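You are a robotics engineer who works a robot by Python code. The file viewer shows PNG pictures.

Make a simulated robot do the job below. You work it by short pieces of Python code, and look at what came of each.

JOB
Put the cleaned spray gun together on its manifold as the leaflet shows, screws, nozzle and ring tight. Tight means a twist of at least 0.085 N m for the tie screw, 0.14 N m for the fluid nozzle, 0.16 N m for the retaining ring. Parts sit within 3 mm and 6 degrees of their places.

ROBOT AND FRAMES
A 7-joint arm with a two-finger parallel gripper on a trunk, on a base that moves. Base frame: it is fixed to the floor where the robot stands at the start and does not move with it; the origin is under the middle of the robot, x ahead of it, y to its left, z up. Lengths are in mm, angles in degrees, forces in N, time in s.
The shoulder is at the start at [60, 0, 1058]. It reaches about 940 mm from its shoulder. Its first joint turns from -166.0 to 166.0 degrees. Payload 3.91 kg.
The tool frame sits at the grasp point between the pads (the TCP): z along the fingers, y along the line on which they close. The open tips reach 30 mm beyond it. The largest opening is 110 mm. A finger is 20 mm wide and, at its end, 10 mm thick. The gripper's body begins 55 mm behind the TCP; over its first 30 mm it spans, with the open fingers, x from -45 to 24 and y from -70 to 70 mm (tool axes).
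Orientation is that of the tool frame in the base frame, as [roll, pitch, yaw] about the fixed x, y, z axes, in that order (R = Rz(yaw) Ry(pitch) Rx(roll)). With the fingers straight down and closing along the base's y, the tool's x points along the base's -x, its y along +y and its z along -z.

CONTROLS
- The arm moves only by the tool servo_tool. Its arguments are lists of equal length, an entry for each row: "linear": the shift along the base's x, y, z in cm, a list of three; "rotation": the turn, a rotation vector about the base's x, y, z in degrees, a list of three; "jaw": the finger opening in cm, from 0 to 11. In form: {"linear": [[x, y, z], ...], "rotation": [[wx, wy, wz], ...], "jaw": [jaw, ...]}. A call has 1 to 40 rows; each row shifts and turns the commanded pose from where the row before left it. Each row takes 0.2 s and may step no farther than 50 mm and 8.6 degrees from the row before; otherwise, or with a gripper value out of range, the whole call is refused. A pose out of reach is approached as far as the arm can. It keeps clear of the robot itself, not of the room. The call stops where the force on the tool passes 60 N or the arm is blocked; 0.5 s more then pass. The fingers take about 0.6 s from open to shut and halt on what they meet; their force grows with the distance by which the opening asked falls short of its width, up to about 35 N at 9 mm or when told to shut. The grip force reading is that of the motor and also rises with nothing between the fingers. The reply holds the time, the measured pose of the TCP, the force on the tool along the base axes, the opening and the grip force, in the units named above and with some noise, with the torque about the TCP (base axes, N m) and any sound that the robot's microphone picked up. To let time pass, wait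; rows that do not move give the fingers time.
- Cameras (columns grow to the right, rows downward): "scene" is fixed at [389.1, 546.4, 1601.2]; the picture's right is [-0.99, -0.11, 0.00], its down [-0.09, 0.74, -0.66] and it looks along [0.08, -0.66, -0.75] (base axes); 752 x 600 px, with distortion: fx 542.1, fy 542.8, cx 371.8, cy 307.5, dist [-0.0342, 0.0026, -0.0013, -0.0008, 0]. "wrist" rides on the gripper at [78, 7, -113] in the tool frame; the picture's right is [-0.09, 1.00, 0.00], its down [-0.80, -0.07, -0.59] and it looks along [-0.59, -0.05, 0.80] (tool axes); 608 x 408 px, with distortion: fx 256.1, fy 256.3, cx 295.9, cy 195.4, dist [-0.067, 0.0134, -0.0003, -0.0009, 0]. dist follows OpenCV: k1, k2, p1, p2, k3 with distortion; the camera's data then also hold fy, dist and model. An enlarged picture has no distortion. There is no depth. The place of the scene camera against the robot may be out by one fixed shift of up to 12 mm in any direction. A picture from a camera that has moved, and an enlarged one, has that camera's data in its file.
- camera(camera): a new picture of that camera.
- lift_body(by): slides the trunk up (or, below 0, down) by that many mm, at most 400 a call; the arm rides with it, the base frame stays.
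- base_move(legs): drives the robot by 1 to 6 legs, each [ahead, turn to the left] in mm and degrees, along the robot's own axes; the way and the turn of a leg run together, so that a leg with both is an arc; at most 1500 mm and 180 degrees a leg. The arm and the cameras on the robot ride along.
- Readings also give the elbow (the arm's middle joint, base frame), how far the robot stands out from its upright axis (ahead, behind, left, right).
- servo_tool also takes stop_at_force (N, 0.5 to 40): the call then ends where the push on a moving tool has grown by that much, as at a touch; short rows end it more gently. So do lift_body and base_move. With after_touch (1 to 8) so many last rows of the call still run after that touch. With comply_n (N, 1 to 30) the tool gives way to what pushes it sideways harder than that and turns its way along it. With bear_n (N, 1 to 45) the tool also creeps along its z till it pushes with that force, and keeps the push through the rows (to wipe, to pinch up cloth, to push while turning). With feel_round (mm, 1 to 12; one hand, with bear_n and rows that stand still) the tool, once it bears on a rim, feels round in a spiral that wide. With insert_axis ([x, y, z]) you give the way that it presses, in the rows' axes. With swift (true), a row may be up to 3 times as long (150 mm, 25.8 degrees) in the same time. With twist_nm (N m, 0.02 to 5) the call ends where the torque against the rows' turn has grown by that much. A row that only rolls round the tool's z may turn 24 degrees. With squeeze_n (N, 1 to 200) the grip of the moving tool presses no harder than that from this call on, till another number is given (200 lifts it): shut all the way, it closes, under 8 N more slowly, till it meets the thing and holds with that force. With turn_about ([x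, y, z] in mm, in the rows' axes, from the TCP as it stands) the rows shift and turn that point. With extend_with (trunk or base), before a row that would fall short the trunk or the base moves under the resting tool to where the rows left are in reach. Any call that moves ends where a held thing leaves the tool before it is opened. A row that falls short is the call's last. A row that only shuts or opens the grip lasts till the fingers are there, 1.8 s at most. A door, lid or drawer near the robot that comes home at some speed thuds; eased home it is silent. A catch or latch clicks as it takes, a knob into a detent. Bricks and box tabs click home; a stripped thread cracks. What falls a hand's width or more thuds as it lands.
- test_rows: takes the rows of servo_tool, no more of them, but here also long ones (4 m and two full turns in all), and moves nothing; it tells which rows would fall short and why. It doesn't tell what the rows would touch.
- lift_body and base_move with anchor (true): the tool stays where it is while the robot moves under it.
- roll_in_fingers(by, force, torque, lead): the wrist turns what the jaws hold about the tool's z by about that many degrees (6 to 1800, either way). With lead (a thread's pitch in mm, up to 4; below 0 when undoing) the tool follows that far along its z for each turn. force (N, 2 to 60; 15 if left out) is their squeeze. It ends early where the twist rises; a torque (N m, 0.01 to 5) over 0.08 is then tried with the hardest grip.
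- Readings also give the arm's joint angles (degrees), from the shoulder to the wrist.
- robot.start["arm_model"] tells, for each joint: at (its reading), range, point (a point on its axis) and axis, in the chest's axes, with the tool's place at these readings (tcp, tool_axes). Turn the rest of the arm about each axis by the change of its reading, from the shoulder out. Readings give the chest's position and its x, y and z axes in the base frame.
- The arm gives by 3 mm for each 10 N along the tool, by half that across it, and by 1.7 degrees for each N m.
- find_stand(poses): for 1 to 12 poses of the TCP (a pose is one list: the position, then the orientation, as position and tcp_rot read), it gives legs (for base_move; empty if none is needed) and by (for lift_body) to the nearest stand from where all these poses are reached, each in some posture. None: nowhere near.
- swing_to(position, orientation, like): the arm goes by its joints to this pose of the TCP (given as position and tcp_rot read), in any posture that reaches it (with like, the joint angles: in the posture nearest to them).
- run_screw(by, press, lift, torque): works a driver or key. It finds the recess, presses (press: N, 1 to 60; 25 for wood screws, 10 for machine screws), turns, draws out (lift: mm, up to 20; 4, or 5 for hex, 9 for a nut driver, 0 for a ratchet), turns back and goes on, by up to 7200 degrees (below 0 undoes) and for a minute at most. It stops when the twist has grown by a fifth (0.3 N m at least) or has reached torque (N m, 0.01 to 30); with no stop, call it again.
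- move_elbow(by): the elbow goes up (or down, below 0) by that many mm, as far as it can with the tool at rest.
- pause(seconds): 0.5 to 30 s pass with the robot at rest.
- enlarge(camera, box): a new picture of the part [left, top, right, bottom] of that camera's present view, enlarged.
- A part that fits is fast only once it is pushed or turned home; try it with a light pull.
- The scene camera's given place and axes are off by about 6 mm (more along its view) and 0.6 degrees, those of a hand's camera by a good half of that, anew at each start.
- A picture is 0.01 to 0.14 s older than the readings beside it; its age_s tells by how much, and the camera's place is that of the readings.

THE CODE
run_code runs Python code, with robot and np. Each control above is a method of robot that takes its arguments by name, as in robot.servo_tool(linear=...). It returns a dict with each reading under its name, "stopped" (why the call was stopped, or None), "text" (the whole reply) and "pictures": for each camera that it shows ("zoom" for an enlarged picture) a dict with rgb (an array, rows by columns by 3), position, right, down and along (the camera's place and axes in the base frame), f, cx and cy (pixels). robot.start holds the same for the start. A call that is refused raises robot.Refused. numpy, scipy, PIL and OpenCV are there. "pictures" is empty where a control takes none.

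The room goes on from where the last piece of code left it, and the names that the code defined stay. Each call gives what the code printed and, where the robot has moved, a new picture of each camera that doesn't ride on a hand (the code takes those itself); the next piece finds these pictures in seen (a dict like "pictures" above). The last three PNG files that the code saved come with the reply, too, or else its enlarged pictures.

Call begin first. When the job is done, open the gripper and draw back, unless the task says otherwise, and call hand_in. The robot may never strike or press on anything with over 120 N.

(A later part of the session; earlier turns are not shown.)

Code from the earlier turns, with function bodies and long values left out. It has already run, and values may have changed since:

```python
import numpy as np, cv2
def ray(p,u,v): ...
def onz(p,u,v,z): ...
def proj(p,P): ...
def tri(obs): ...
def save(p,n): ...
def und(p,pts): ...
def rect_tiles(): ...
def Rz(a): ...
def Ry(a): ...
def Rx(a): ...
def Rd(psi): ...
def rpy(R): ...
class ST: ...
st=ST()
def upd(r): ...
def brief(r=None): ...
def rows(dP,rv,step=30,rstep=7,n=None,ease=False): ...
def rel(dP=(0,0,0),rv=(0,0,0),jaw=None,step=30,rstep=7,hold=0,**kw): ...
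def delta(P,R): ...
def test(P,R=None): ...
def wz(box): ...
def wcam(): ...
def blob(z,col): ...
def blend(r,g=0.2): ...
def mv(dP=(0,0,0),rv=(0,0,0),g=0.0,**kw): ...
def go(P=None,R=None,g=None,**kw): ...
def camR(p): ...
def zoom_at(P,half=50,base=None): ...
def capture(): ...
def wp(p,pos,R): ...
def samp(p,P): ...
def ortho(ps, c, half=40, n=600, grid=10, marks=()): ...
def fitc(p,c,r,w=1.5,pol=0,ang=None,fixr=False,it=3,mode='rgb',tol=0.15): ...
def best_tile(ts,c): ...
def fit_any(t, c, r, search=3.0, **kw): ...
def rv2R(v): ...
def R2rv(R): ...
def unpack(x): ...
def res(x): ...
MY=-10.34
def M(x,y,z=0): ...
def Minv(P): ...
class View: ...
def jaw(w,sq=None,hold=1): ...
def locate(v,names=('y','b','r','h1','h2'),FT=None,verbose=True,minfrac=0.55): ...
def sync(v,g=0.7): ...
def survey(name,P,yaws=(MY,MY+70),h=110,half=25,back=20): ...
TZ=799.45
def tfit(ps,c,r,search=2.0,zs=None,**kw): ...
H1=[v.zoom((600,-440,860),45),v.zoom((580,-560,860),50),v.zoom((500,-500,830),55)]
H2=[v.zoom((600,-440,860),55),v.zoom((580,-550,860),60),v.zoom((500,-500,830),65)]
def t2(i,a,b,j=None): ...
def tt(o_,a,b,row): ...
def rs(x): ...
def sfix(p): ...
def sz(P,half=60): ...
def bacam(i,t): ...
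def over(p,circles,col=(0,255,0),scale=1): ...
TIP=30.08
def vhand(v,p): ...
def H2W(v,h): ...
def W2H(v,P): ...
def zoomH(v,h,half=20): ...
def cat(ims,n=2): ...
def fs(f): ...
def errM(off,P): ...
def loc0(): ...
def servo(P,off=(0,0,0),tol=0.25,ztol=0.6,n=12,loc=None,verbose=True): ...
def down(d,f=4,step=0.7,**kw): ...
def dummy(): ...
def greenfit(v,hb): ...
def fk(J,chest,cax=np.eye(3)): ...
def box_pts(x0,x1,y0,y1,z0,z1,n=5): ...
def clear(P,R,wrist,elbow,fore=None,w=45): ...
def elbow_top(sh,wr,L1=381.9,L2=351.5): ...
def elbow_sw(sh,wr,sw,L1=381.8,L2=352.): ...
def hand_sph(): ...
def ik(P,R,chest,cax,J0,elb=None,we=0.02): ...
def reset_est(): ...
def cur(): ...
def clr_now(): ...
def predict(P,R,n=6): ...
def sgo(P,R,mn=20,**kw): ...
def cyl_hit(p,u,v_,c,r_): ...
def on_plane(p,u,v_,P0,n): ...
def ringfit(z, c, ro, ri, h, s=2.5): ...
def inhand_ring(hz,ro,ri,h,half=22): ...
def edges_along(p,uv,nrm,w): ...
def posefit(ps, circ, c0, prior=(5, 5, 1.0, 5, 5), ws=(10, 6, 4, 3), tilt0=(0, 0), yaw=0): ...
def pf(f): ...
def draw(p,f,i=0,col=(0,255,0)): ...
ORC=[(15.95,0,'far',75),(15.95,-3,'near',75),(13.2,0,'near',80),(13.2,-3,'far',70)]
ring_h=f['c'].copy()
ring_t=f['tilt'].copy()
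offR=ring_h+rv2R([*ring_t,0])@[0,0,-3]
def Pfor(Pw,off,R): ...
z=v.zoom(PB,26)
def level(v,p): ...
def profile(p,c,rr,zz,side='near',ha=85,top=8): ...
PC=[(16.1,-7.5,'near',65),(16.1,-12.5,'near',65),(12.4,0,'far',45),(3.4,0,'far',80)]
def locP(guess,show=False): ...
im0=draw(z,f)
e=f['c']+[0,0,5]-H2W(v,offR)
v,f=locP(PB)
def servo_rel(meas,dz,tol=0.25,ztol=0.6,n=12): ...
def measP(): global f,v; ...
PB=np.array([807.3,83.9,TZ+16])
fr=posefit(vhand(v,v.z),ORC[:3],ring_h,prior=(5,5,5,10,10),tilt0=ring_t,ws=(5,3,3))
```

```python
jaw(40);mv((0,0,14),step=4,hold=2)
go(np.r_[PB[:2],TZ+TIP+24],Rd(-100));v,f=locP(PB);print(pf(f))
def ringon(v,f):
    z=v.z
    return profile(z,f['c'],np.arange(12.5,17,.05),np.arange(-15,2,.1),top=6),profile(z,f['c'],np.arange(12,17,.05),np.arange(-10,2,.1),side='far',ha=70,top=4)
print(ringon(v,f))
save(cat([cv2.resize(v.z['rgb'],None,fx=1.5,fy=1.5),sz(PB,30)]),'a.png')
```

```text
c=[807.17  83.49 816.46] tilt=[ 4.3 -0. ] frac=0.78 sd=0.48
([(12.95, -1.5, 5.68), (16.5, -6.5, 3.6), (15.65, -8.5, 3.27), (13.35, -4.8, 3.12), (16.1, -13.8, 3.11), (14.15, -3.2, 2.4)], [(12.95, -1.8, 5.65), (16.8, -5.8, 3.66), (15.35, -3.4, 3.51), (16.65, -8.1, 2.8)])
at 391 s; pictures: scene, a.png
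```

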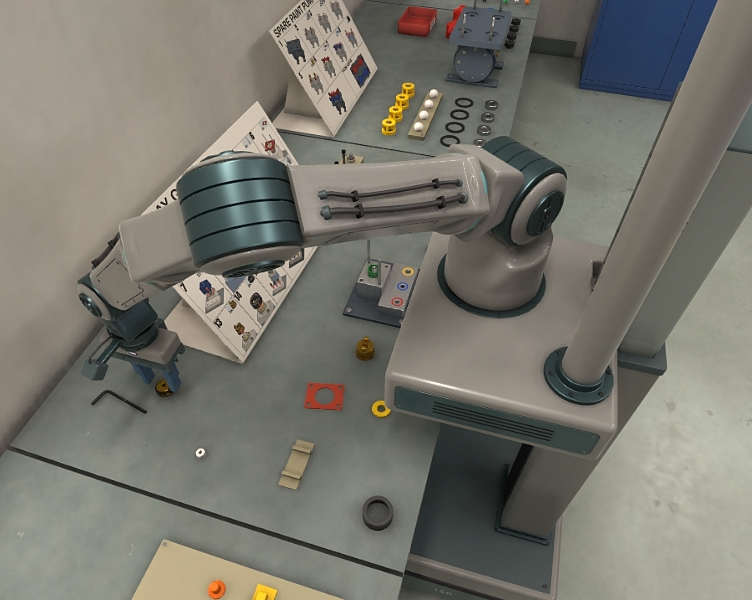

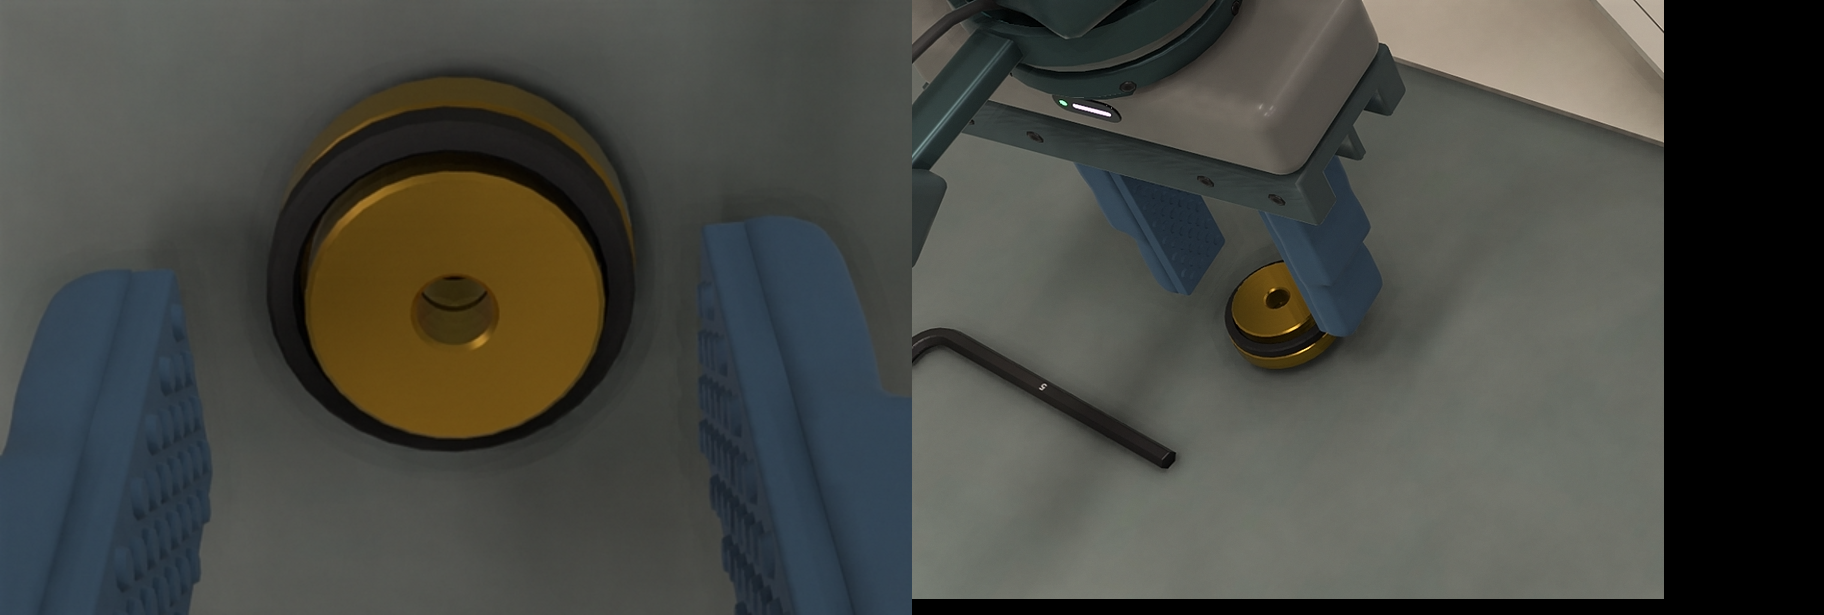

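```python
PC2=[(16.1,-12.5,'near',70),(12.4,0,'far',80),(3.4,0,'far',80),(12.9,-.5,'near',60)]
def locP(guess):
    v=View();z=v.zoom(guess,26);f=posefit(z,PC2,guess,prior=(5,5,1.5,0.01,0.01),ws=(9,6,4,3));v.f=f;v.z=z;return v,f
def measT():
    global v,f
    v,f=locP(PB);return f['c']-H2W(v,(0,-0.1,-TIP))
PB=np.array([807.5,83.6,TZ+16]);jaw(28.0)
servo_rel(measT,2,tol=0.35);print(pf(f))
r=down(9,10,step=0.7);print(measT().round(2),pf(f));brief()
z1=v.z
mv((0,0,10),step=3,hold=2);print(measT().round(2),pf(f));print(ringon(v,f))
save(cat([z1,draw(v.z,f)]),'a.png')
```

```text
servo [[0.21, 0.38, -4.09], '..9..', [-0.72, 0.4, -0.51], [0.23, -0.23, -0.3]]
c=[806.81  83.53 816.16] tilt=[0. 0.] frac=0.77 sd=0.4
down 9 -> [807.8, 85.0, 844.8] F [0.4, 0.07, 9.58] w 28.3  []
[ 0.07 -0.27  2.8 ] c=[807.29  84.22 817.31] tilt=[ 0. -0.] frac=0.76 sd=0.38
t=401.3 P=[807.8, 85.0, 844.8] rot=[179.6, 0.2, 80.1] F=[0.4, 0.07, 9.58] T=[0.02, 0.04, -0.02] w=28.3 g=0.0 J=[-54.1, 67.9, -43.5, 93.6, 62.3, 45.7, 71.3]  ["joints allow a turn about the tool's z of: [100.0, -330.0]"]
[ 0.38 -0.46 -3.1 ] c=[807.1   83.77 816.87] tilt=[0. 0.] frac=0.76 sd=0.42
([(12.85, -0.6, 5.46), (16.5, -5.3, 3.17), (15.3, -8.1, 3.15), (16.0, -12.8, 2.87), (12.95, -4.5, 2.75), (14.2, -1.3, 2.19)], [(12.9, -1.0, 5.65), (16.9, -5.0, 3.42), (15.05, -2.1, 3.18), (16.85, -7.4, 2.86)])
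at 403 s; pictures: scene, a.png
```

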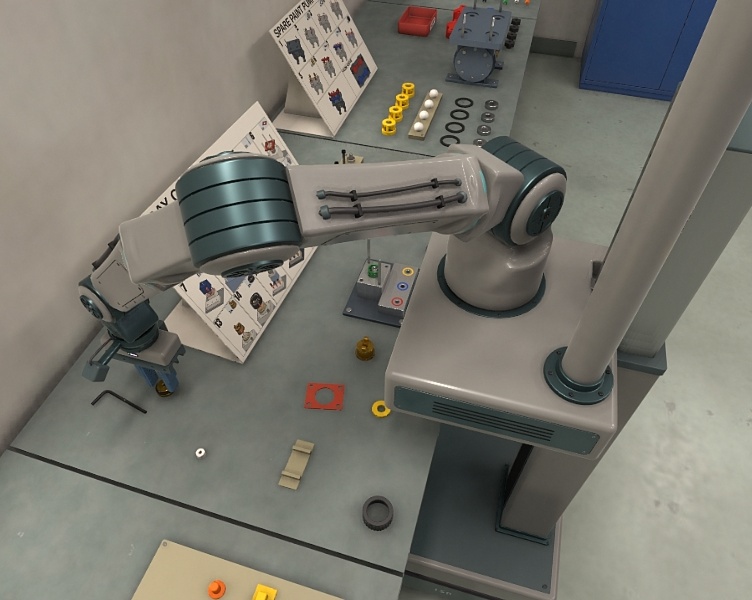

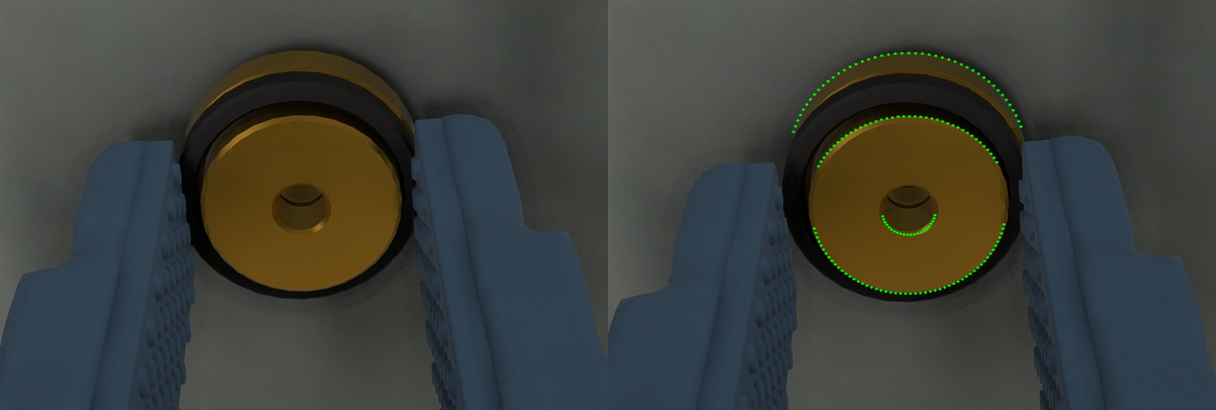

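```python
jaw(42);e=measT();mv((e[0]*0.7,e[1]*0.7,e[2]-12.5),step=2,hold=2,stop_at_force=4);print(measT().round(2),pf(f))
jaw(0,sq=15,hold=3);brief()
def inhandP(g):
    v=View();z=zoomH(v,g,24);f=posefit(z,PC2,g,prior=(5,5,3,3,3),ws=(9,6,4,3));print(pf(f));return v,z,f
g=W2H(v,f['c']);v,z1,f1=inhandP(g)
mv((0,0,30),step=5,hold=2);v,z2,f2=inhandP(f1['c']);brief()
save(cat([draw(z1,f1),draw(z2,f2)]),'a.png')
```

```text
[ 1.42  0.62 12.7 ] c=[807.02  84.21 816.26] tilt=[0. 0.] frac=0.77 sd=0.39
t=407.2 P=[805.8, 84.5, 833.0] rot=[179.7, 0.3, 80.1] F=[-0.1, 0.07, -0.12] T=[0.04, 0.0, 0.01] w=30.8 g=13.9 J=[-53.7, 68.6, -42.6, 93.4, 62.5, 44.8, 71.1]  ["joints allow a turn about the tool's z of: [100.0, -330.0]"]
c=[ -0.7   -0.05 -17.22] tilt=[-0.5  0.2] frac=0.76 sd=0.37
c=[ -0.71  -0.03 -17.19] tilt=[-0.6  0. ] frac=0.81 sd=0.42
t=408.9 P=[805.8, 82.0, 864.1] rot=[179.8, 0.3, 80.1] F=[-0.27, -0.07, 0.04] T=[0.0, -0.03, 0.02] w=30.8 g=13.0 J=[-55.1, 66.0, -45.0, 94.7, 61.1, 47.1, 71.7]  ["joints allow a turn about the tool's z of: [100.0, -330.0]"]
at 409 s; pictures: scene, a.png
```

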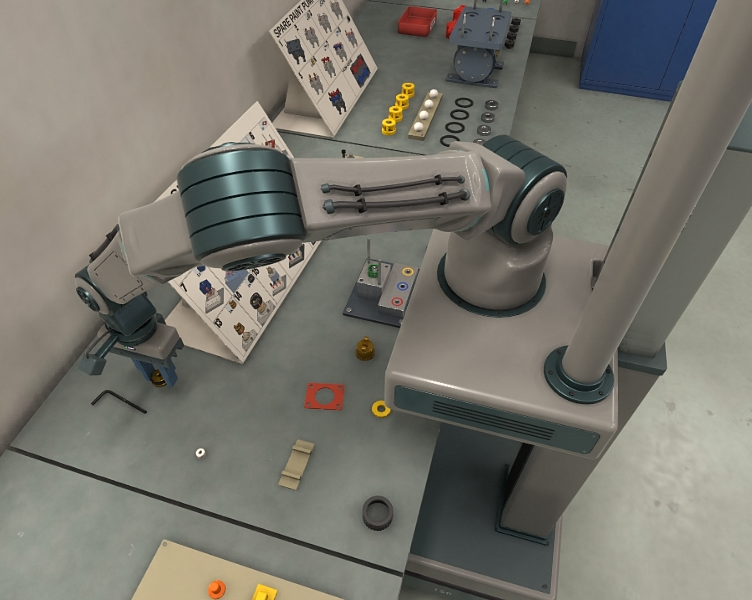

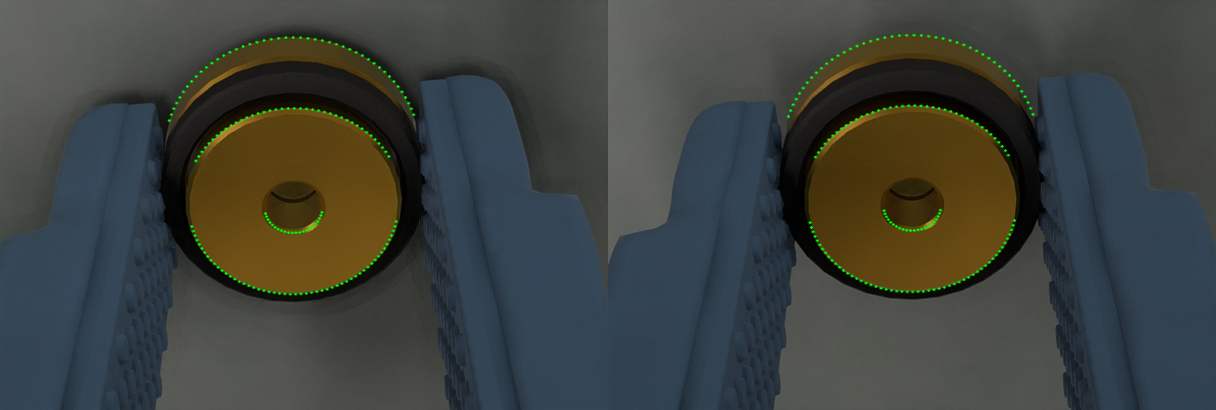

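```python
pis_h=f2['c'].copy()
ok=sgo((790,130,960),Rd(-100),step=20) and sgo((700,120,1080),Rd(-50)) and sgo((660,60,1150),Rd(-10))
r=upd(robot.base_move(legs=[[-180,0]]));print(r['robot x, y, heading'],r['stopped']);
r=upd(robot.lift_body(by=-100));reset_est();brief();print(r['chest position'],r['elbow'])
r=upd(robot.move_elbow(by=50));print(r['joint angles'],r['elbow'])
go(M(0,0,150),Rd(MY));v=locate(View());sync(v,1);brief()
v,z2,f2=inhandP(pis_h);save(cat([draw(z2,f2),v.b]),'a.png')
```

```text
[791.4, 128.4, 960.7] [-64.2, 56.7, -51.9, 97.1, 53.5, 54.4, 80.8] {'hand_leaf': 86, 'hand_wall': 162, 'arm_leaf': 133, 'arm_wall': 179, 'fing_leaf': 124, 'fing_wall': 201, 'hand_tab': 216} [ 498.  201. 1351.] 
[701.9, 118.1, 1080.3] [-74.6, 32.4, -54.9, 112.1, 33.2, 53.1, 42.7] {'hand_leaf': 158, 'hand_wall': 254, 'arm_leaf': 238, 'arm_wall': 263, 'fing_leaf': 161, 'fing_wall': 290, 'hand_tab': 336} [ 404.  138. 1471.] 
[659.6, 59.7, 1148.7] [-74.9, 13.1, -54.5, 118.3, 12.9, 54.9, 13.4] {'hand_leaf': 196, 'hand_wall': 297, 'arm_leaf': 294, 'arm_wall': 294, 'fing_leaf': 184, 'fing_wall': 339, 'hand_tab': 404} [ 354.   35. 1527.] 
[39.0, -8.3, -10.3] None
t=418.0 P=[478.2, 91.1, 1049.4] rot=[179.9, 0.3, 169.8] F=[1.2, -0.2, -0.8] T=[-0.02, 0.01, 0.01] w=30.8 g=13.7 J=[-75.3, 12.8, -54.8, 118.5, 12.7, 54.5, 13.7]  
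[40.1, -7.4, 1061.2] [170.9, 62.9, 1424.6]
[-44.3, 8.4, -19.4, 118.6, 3.3, 53.3, 23.0] [181.7, 22.9, 1431.7]
loc [('y', 1.0, 11.01), ('b', 1.0, 10.98), ('r', 1.0, 10.98), ('h1', 1.0, 3.59), ('h2', 1.0, 3.6)] corr [ 0.39  0.32 -0.56 -0.   -0.07 -0.03] cost 1.2 M [ -0.47  -0.23 148.92] tilt [-0.02 -0.24  0.08]
t=421.8 P=[474.3, -190.7, 998.1] rot=[179.9, 0.3, 169.8] F=[0.1, -0.72, -0.75] T=[-0.03, -0.01, -0.01] w=30.8 g=13.2 J=[-11.6, 16.8, -29.7, 118.9, 11.5, 46.8, -25.1]  ["joints allow a turn about the tool's z of: [250.0, -160.0]"]
c=[ -0.68  -0.02 -17.13] tilt=[-0.6 -0. ] frac=0.83 sd=0.46
at 422 s; pictures: scene, a.png
```

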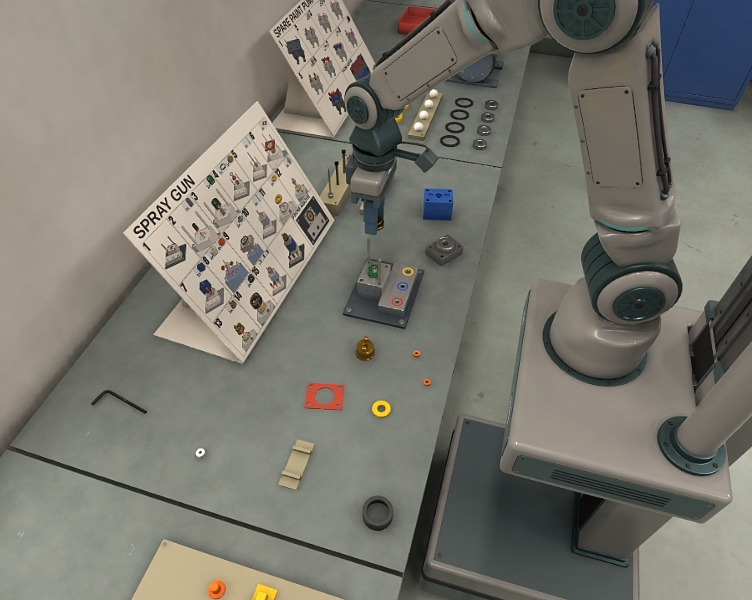

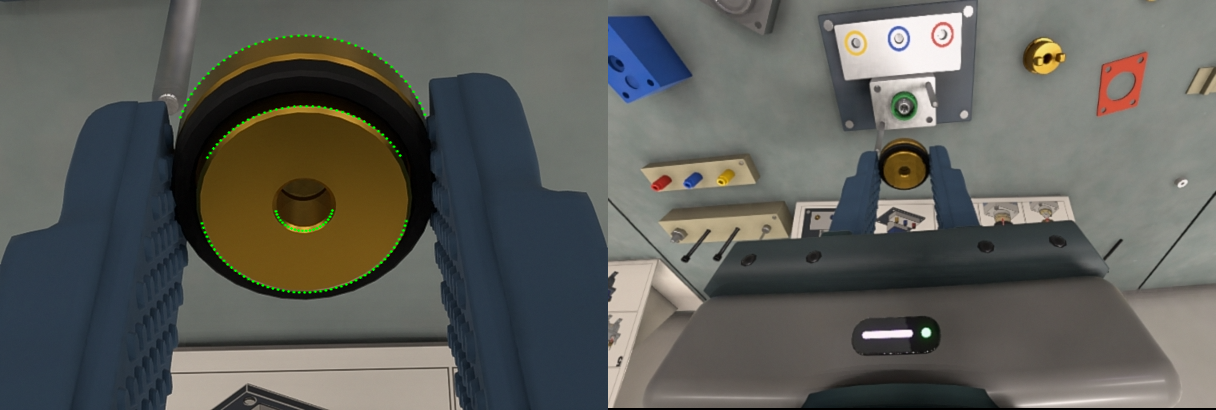

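```python
offT=np.array([-0.7,-0.03,-17.15])  # piston top centre in hand
go(M(0.7,0,17.15+15.5+30),step=15);v=servo(M(0,0,15.5+15.5),offT,tol=0.3)
for i in range(4):
    r=down(2.0,3,step=0.5);v,e=errM(offT,M(0,0,0));print(e.round(2))
    if r['stopped'] or r.get('mean force',r['force'])[2]>2: break
z=v.zoom(M(0,0,22),26);save(cat([z,sz(M(0,0,20),30)]),'a.png')
```

```text
servo [[0.9, -1.36, -13.87], '..12..', [-0.05, -0.33, 0.12], [-0.07, -0.34, 0.09]] n 4
down 2.0 -> [475.6, -189.0, 895.8] F [-0.09, 0.15, -1.07] w 30.8  []
[ 0.23  0.83 28.92]
down 2.0 -> [476.4, -191.1, 894.9] F [0.04, -0.05, -0.75] w 30.8  []
[ 0.64 -0.1  27.36]
down 2.0 -> [477.1, -189.5, 893.1] F [-0.3, -0.2, 0.7] w 30.8 STOP stopped in row 3: the force on the tool changed by as much as was aske []
[-0.04 -0.15 27.12]
at 436 s; pictures: scene, a.png
```

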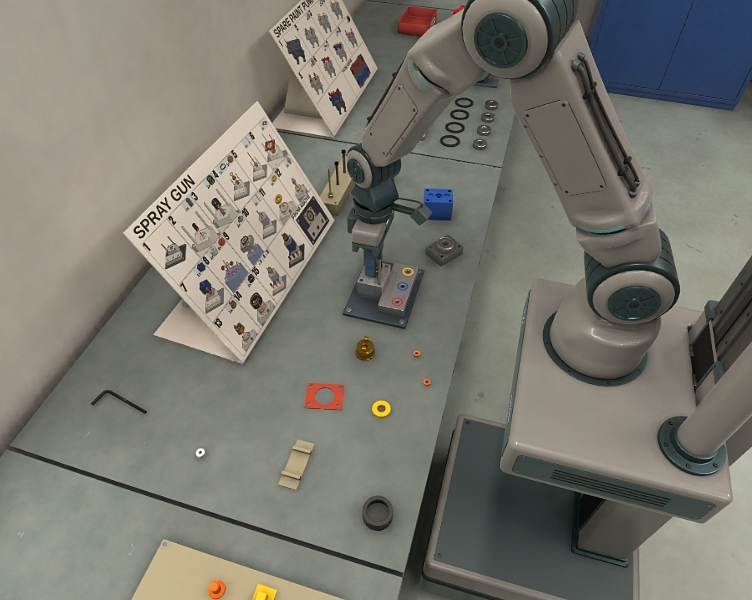

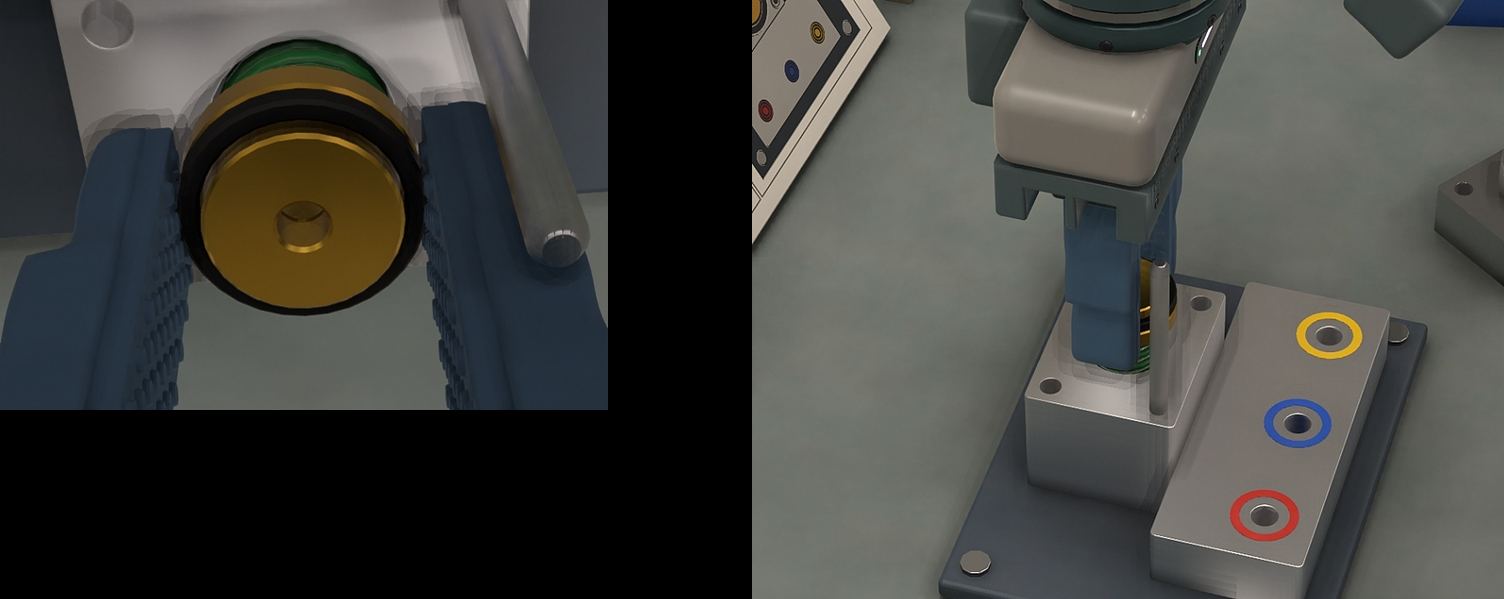

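```python
r=mv((0,0,-2.0),step=0.5,hold=3);v,e=errM(offT,M(0,0,0));print(e.round(2),r['mean force'])
r=mv((0,0,1.5),step=0.5,hold=3);v,e=errM(offT,M(0,0,0));print(e.round(2),r['mean force'])
jaw(40);mv((0,0,22),step=4,hold=2);v=locate(View())
z=v.zoom(M(0,0,22),26);f=posefit(z,PC2,M(0,0,27),prior=(5,5,3,3,3),ws=(9,6,4,3));print(pf(f),Minv(f['c']).round(2));print(ringon(type('o',(),{'z':z}),f))
go(M(0,0,140));save(cat([draw(z,f),sz(M(0,0,20),30)]),'a.png')
```

```text
[ 0.62  0.13 27.12] [-1.38, 0.06, 2.78]
[-0.2   0.08 27.13] [0.31, 0.08, 0.02]
loc [('y', 1.0, 10.98), ('b', 1.0, 10.96), ('r', 1.0, 10.96), ('h2', 0.88, 3.59)] corr [0.   0.31 0.24 0.01 0.02 0.01] cost 0.5 M [ 1.16  0.93 67.02] tilt [ 0.01 -0.03  0.05]
c=[ 475.26 -189.97  876.78] tilt=[0.  0.2] frac=0.78 sd=0.52 [-0.36  0.03 27.45]
([(15.95, -6.2, 5.51), (12.8, -0.8, 5.1), (15.9, -13.2, 4.22), (13.1, -3.5, 3.84), (12.8, 1.1, 3.79), (16.95, -15.0, 2.9)], [(15.9, -3.5, 6.63), (12.8, -0.8, 6.07), (16.95, -8.0, 3.17), (15.65, 1.7, 1.1)])
at 442 s; pictures: scene, a.png
```

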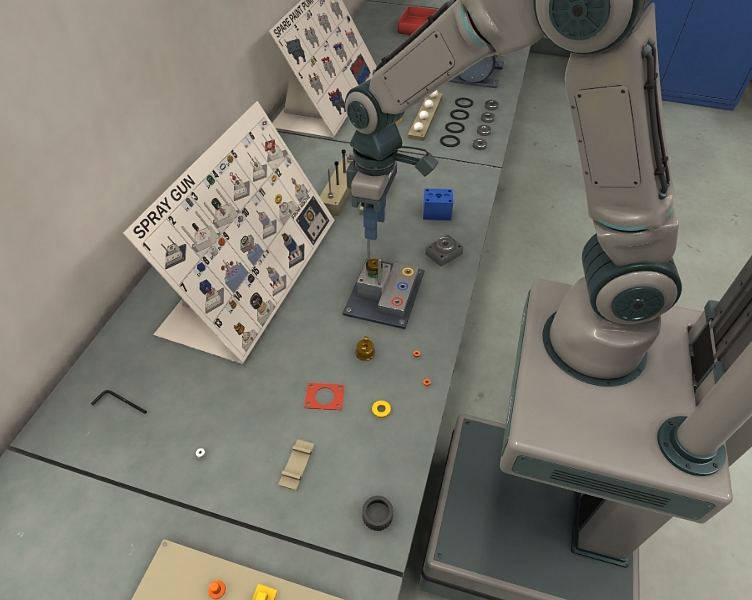

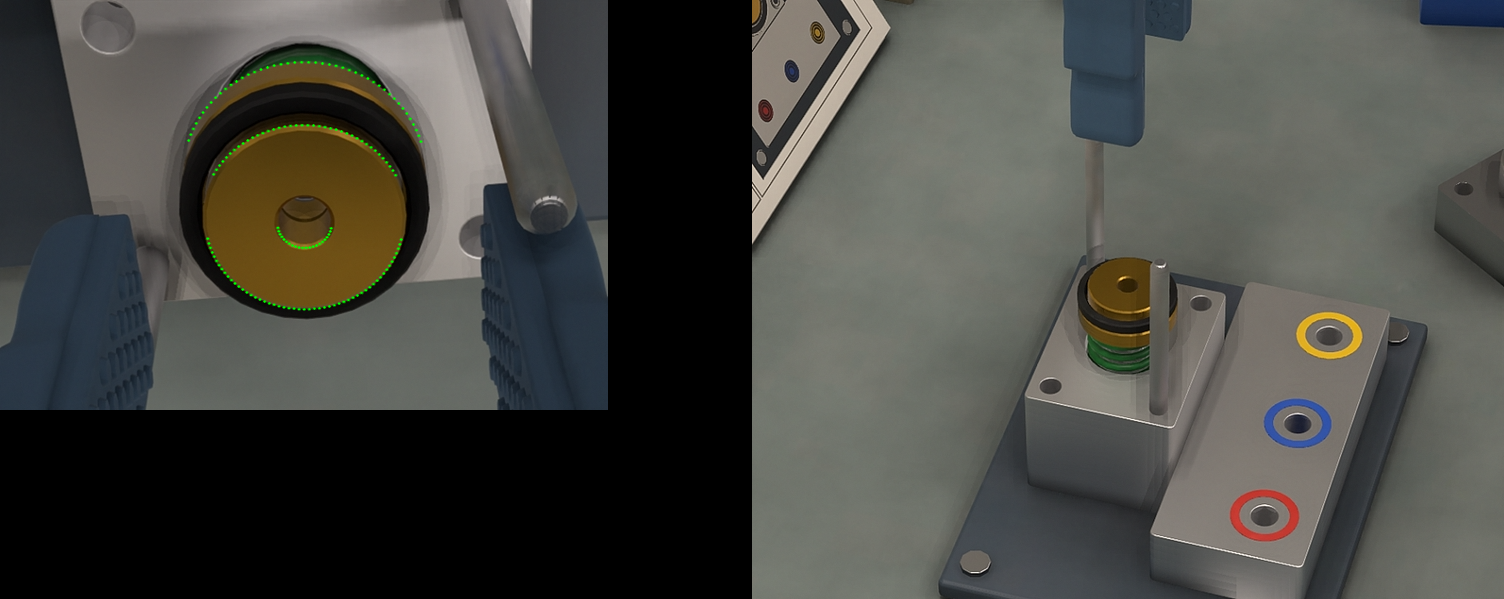

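```python
NE=np.array([603.5,-442.1,838.8])
J,ch,cax=cur()
for y in range(-160,121,20):
    P=np.r_[NE[:2],831+30];Jn,e=ik(P,Rd(y),ch,cax,J);q=fk(Jn,ch,cax);c=clear(P,Rd(y),q[0][5],q[0][3],q[0][4],w=24);print(y,(c['hand_leaf'],c['arm_leaf'],c['fing_leaf']),Jn.round(0),round(e,1))
print(profile(H2[0],NE,np.arange(4,8,.05),np.arange(-12,2,.1)),profile(H1[0],NE,np.arange(4,8,.05),np.arange(-12,2,.1)))
dummy()
```

```text
-160 (-28, 59, 20) [ 10.  65. -40.  64.  41.  64.  99.] 0.0
-140 (-13, 59, 24) [ 11.  65. -38.  64.  39.  63.  80.] 0.0
-120 (10, 59, 31) [ 12.  64. -36.  64.  36.  62.  61.] 0.0
-100 (15, 59, 33) [ 14.  63. -33.  64.  33.  61.  42.] 0.0
-80 (2, 59, 25) [ 15.  62. -30.  64.  31.  61.  24.] 0.0
-60 (3, 59, 19) [ 16.  62. -27.  64.  27.  60.   5.] 0.0
-40 (2, 59, 16) [ 18.  61. -24.  64.  24.  59. -13.] 0.0
-20 (7, 59, 18) [ 19.  60. -20.  64.  21.  59. -31.] 0.0
0 (4, 59, 16) [ 21.  60. -17.  64.  17.  58. -49.] 0.0
20 (6, 59, 20) [ 23.  60. -13.  64.  14.  58. -67.] 0.0
40 (8, 59, 24) [ 25.  59. -10.  64.  10.  57. -85.] 0.0
60 (4, 59, 31) [  27.   59.   -6.   64.    6.   57. -103.] 0.0
80 (11, 59, 33) [  29.   59.   -2.   64.    2.   57. -121.] 0.0
100 (2, 59, 25) [  31.   59.    2.   64.   -2.   57. -139.] 0.0
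120 (3, 59, 19) [  32.   59.    5.   64.   -5.   57. -157.] 0.0
[(5.4, -1.4, 7.1), (4.0, -6.1, 6.27), (4.55, -1.1, 5.49), (5.45, 1.9, 4.93), (5.75, -8.0, 4.43), (7.9, -4.9, 2.4), (7.45, -6.5, 2.4), (4.0, 1.9, 1.49)] [(4.8, -2.3, 5.11), (5.7, 0.3, 4.99), (6.25, -0.2, 4.93), (6.6, -7.3, 3.81), (5.2, -9.5, 3.54), (4.8, -7.9, 2.44), (4.0, -9.3, 2.41), (4.6, 1.4, 1.49)]
at 442 s; pictures: a.png
```

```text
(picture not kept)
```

```python
RN=Rd(MY-90);jaw(24)
ok=sgo((520,-380,1030),Rd(-55)) and sgo((NE[0],NE[1],965),RN)
v=View();z=v.zoom(NE+[0,0,25],35);zc=v.zoom(NE,14);f=fit_any(zc,NE,6,2.5);print(fs(f));print(profile(zc,f['c'],np.arange(1.5,8,.05),np.arange(-12,2,.1)),profile(zc,f['c'],np.arange(4,8,.05),np.arange(-3,2,.1),side='far'))
save(cat([z,over(zc,[(f['c'],f['r'])]),v.b]),'a.png')
```

```text
[522.2, -380.2, 1027.1] [5.4, 36.4, -37.4, 86.6, 23.2, 65.4, -2.4] {'hand_leaf': 139, 'hand_wall': 338, 'arm_leaf': 215, 'arm_wall': 349, 'fing_leaf': 136, 'fing_wall': 379, 'hand_tab': 282} [ 333. -108. 1349.] 
[604.1, -444.7, 967.6] [11.4, 57.6, -41.0, 59.7, 35.5, 74.1, 42.4] {'hand_leaf': 30, 'hand_wall': 243, 'arm_leaf': 111, 'arm_wall': 258, 'fing_leaf': 43, 'fing_wall': 286, 'hand_tab': 223} [ 402. -166. 1241.] 
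c=[ 602.58 -442.14  838.8 ] r=5.61 frac=0.69 sd=0.096
[(5.7, 0.7, 5.6), (5.45, -1.7, 5.2), (6.35, 1.2, 5.07), (3.05, -10.2, 4.72), (2.5, -12.0, 4.7), (4.05, -6.7, 4.64), (2.0, -11.9, 4.23), (5.65, -10.2, 3.52)] [(6.25, -2.3, 2.9), (5.55, -0.5, 2.77), (6.95, 0.9, 1.45), (4.05, 1.5, 1.34), (7.95, 1.3, 1.26)]
at 447 s; pictures: scene, a.png
```

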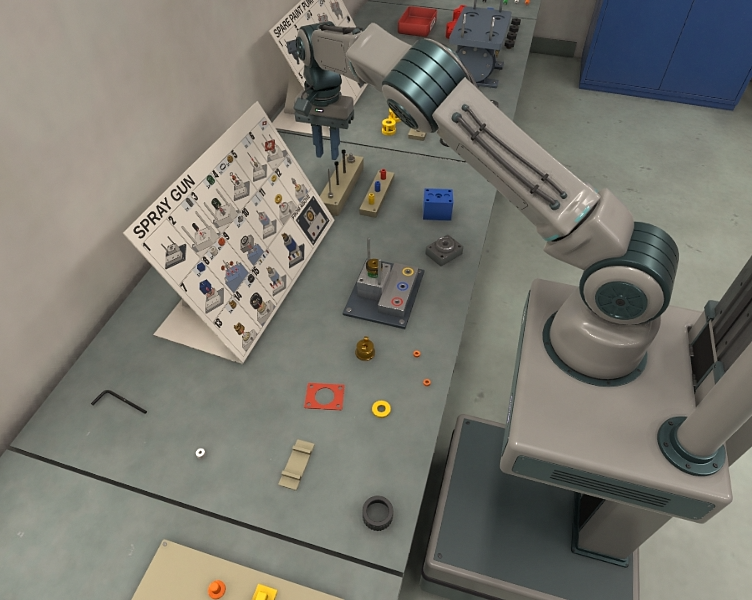

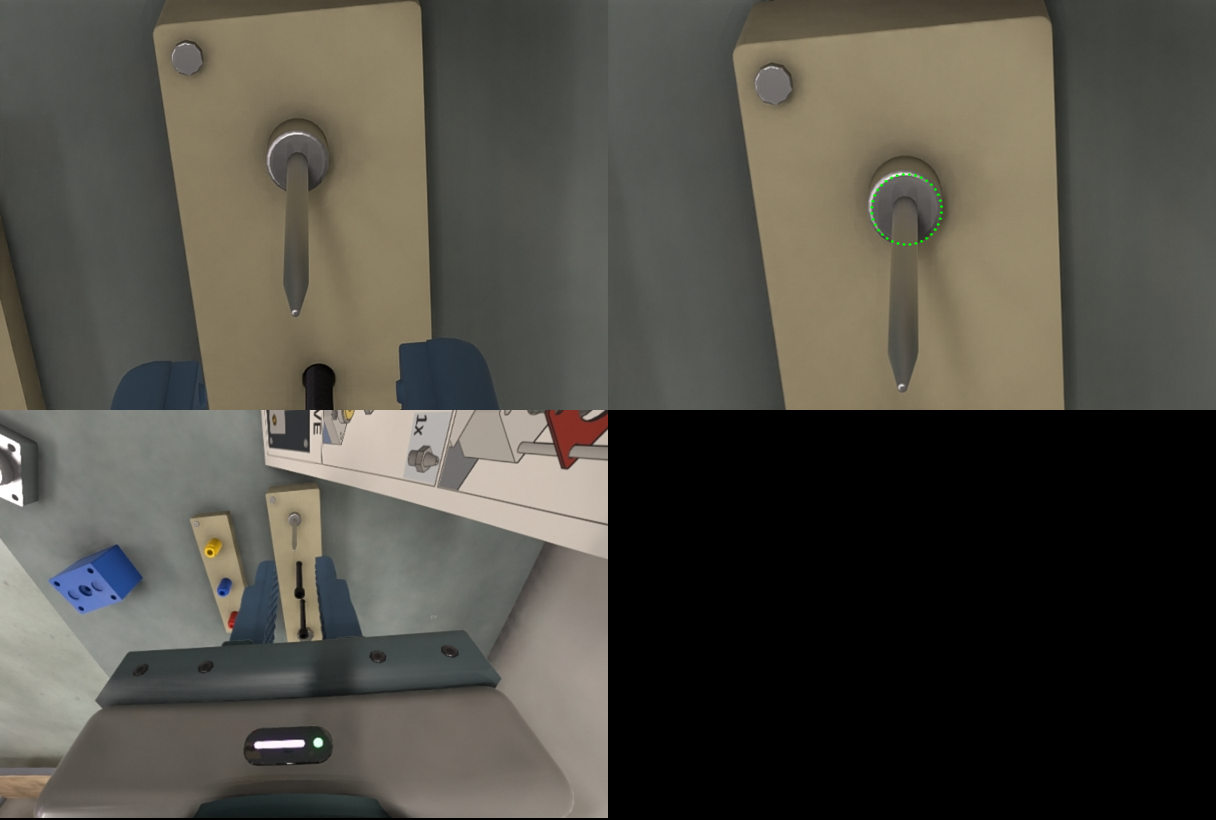

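```python
NE=np.array([602.9,-441.8,838.3]);sync(v)
r=sgo((NE[0],NE[1],847+TIP),RN,mn=12,step=5,stop_at_force=4)
NC=[(5.6,0,'near',80),(6.0,-8.2,'near',70),(5.9,-0.3,'far',40)]
v=View();zc=v.zoom(NE,14);f=fit_any(zc,NE,5.7,2.5);print(fs(f),W2H(v,f['c']).round(2));print(profile(zc,f['c'],np.arange(1.5,8,.05),np.arange(-12,2,.1)),profile(zc,f['c'],np.arange(4,8,.05),np.arange(-3,2,.1),side='far'))
save(cat([cv2.resize(over(zc,[(f['c'],f['r'])]),None,fx=1.5,fy=1.5),sz(NE+[0,0,30],40)]),'a.png')
```

```text
[604.0, -440.7, 879.7] [10.5, 63.4, -39.9, 64.2, 39.3, 64.9, 39.9] {'hand_leaf': 13, 'hand_wall': 244, 'arm_leaf': 69, 'arm_wall': 260, 'fing_leaf': 32, 'fing_wall': 287, 'hand_tab': 135} [ 419. -167. 1206.] 
c=[ 602.37 -442.41  838.3 ] r=5.77 frac=0.58 sd=0.086 [  1.51  -0.7  -40.47]
[(1.5, -9.9, 4.73), (5.8, 0.1, 4.22), (5.35, -1.7, 3.74), (5.7, -9.7, 2.59), (1.65, -0.2, 2.35), (6.2, -7.2, 2.35), (1.5, -1.8, 2.21), (2.25, 1.3, 2.21)] [(5.8, -0.4, 2.1), (6.5, -1.6, 1.92), (4.0, -0.5, 1.22), (4.0, -2.6, 1.21), (4.0, 1.2, 1.18), (5.15, -1.7, 1.1), (7.5, 0.9, 1.07), (7.55, -1.0, 0.99)]
at 452 s; pictures: scene, a.png
```

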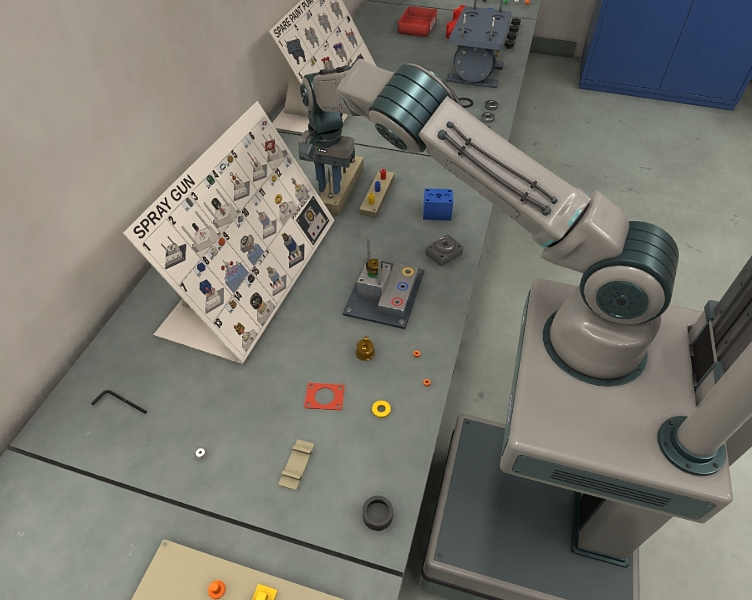

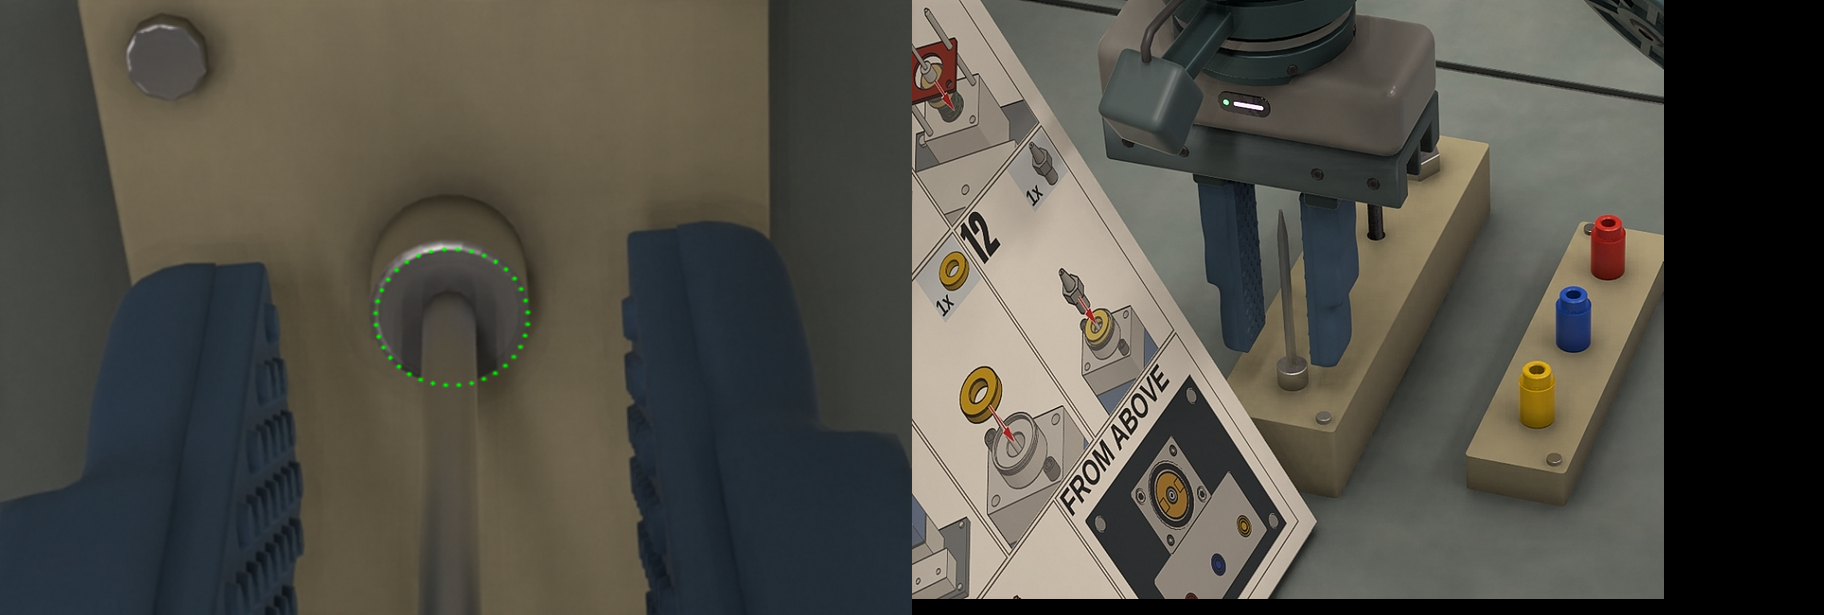

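```python
def measN():
    global v,f,zc
    v=View();zc=v.zoom(NE,14);f=fit_any(zc,NE,5.75,2.5);return f['c']-H2W(v,(0.5,-0.1,-40))
servo_rel(measN,0,tol=0.4,ztol=1.5,n=6)
jaw(0,sq=20,hold=3);brief();measN();nh=W2H(v,f['c']);print(nh.round(2));z1=zc
r=mv((0,0,28),step=2,hold=2,stop_at_force=8);brief()
v=View();z2=zoomH(v,nh-[0,0,8],18);f=fit_any(z2,nh,5.75,2);print(fs(f))
save(cat([z1,z2,sz(st.P-[0,0,30],40)]),'a.png')
```

```text
servo [[-0.78, -0.83, -0.47], [-0.09, 0.11, -1.02]]
t=454.0 P=[602.5, -441.7, 880.0] rot=[180.0, 0.0, 79.7] F=[-0.03, -0.04, 0.07] T=[0.01, 0.03, 0.02] w=2.8 g=21.9 J=[10.7, 63.5, -39.8, 64.0, 39.3, 65.0, 39.8]  ["joints allow a turn about the tool's z of: [140.0, -250.0]"]
[  0.31  -0.18 -40.72]
t=457.4 P=[603.2, -440.9, 907.6] rot=[180.0, 0.0, 79.7] F=[0.36, -0.14, -0.3] T=[0.01, 0.03, 0.03] w=2.8 g=21.6 J=[10.4, 61.2, -40.5, 63.8, 38.1, 67.3, 40.5]  ["joints allow a turn about the tool's z of: [140.0, -250.0]"]
c=[  0.34  -0.21 -40.72] r=5.59 frac=0.32 sd=0.074
at 457 s; pictures: scene, a.png
```

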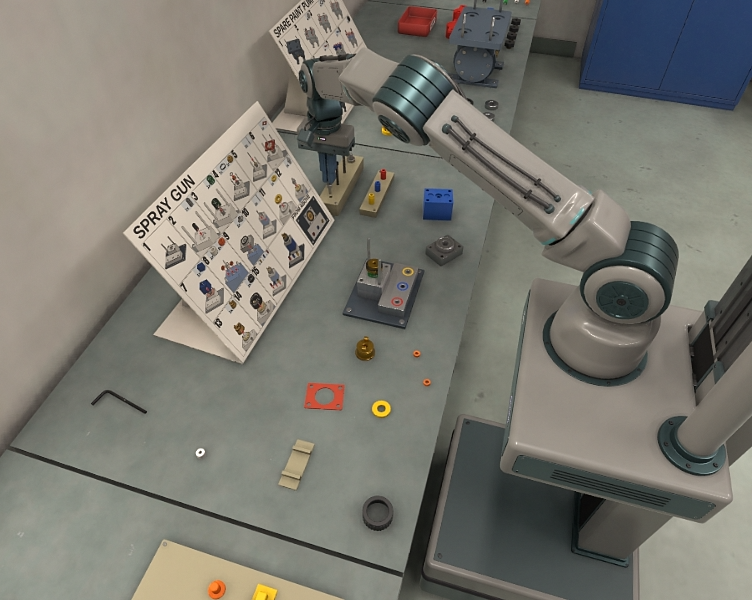

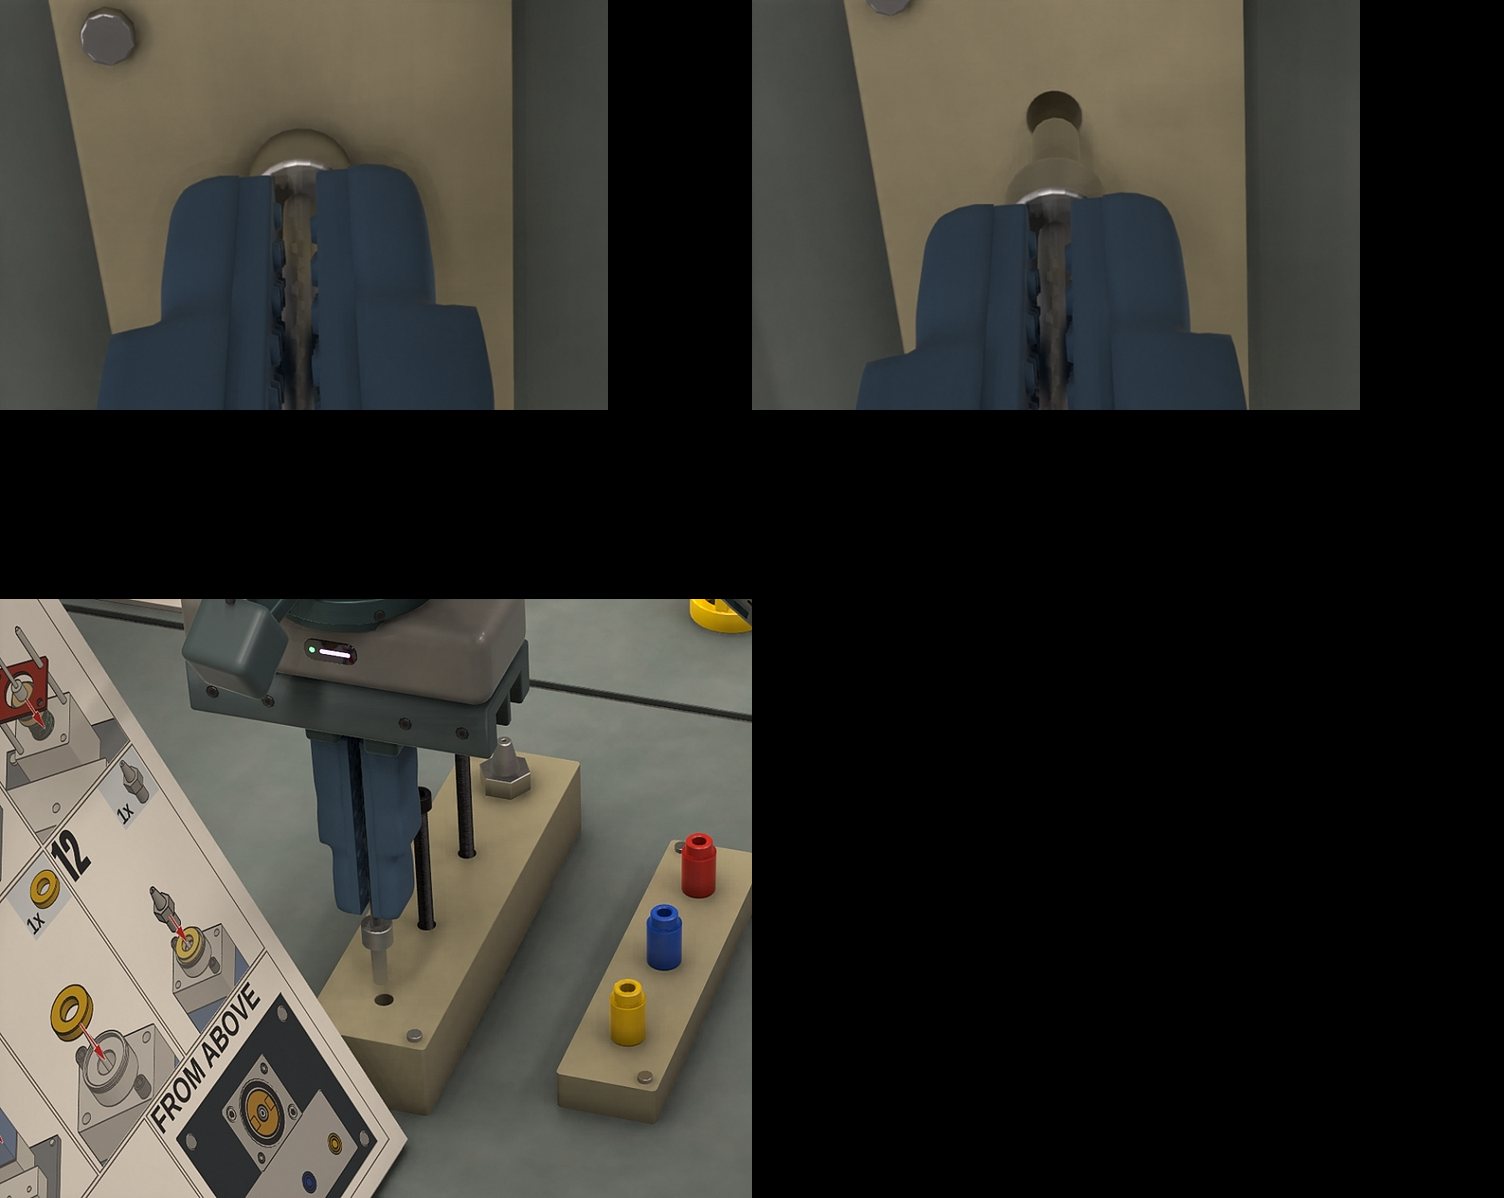

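```python
ok=sgo((NE[0]-5,NE[1],1000),RN,mn=12,step=12) and sgo((530,-350,1030),Rd(-55))
go(M(0,0,170),Rd(MY));go(M(0,0,27+69+8),step=12);v=servo(M(0,0,27+69+5),(0.3,-0.2,0),tol=0.6,n=5)
zw=v.zoom(M(0,0,35),15);zs_=sz(M(0,0,35),30)
def crop(p,P,hw=90,s=3):
    u,v_=proj(p,P)[0];u0=int(u-hw);v0=int(v_-hw);q=dict(p);im=p['rgb']
    A=np.float32([[s,0,-u0*s+(s-1)/2],[0,s,-v0*s+(s-1)/2]]);q['rgb']=cv2.warpAffine(im,A,(2*hw*s,2*hw*s),flags=cv2.INTER_CUBIC)
    q['f']=p['f']*s;q['cx']=(p['cx']-u0)*s+(s-1)/2;q['cy']=(p['cy']-v0)*s+(s-1)/2
    if 'fy' in q:q['fy']=p['fy']*s
    return q
cw=crop(zw,M(0,0,35),150,2);cs=crop(zs_,M(0,0,38),75,4)
tipH=np.array([0.3,-0.2,-68.7])
save(cat([over(cw,[(H2W(v,tipH),3),(H2W(v,nh),5.7),(H2W(v,nh-[0,0,8]),6)]),over(cs,[(H2W(v,tipH),3),(H2W(v,nh),5.7),(H2W(v,nh-[0,0,8]),6),(M(0,0,27.1),3.4),(M(0,0,27.1),12.4)])]),'a.png')
```

```text
[599.0, -440.3, 1001.6] [10.6, 54.7, -42.1, 60.0, 34.3, 76.4, 42.6] {'hand_leaf': 48, 'hand_wall': 249, 'arm_leaf': 139, 'arm_wall': 265, 'fing_leaf': 64, 'fing_wall': 302, 'hand_tab': 257} [ 393. -159. 1259.] 
[532.0, -350.4, 1030.9] [1.5, 34.5, -37.7, 89.3, 22.6, 64.1, 0.4] {'hand_leaf': 139, 'hand_wall': 334, 'arm_leaf': 217, 'arm_wall': 347, 'fing_leaf': 142, 'fing_wall': 382, 'hand_tab': 286} [ 328.  -91. 1358.] 
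servo [[0.31, -0.15, -3.57], [0.2, -0.17, 0.48]] n 5
at 466 s; pictures: scene, a.png
```

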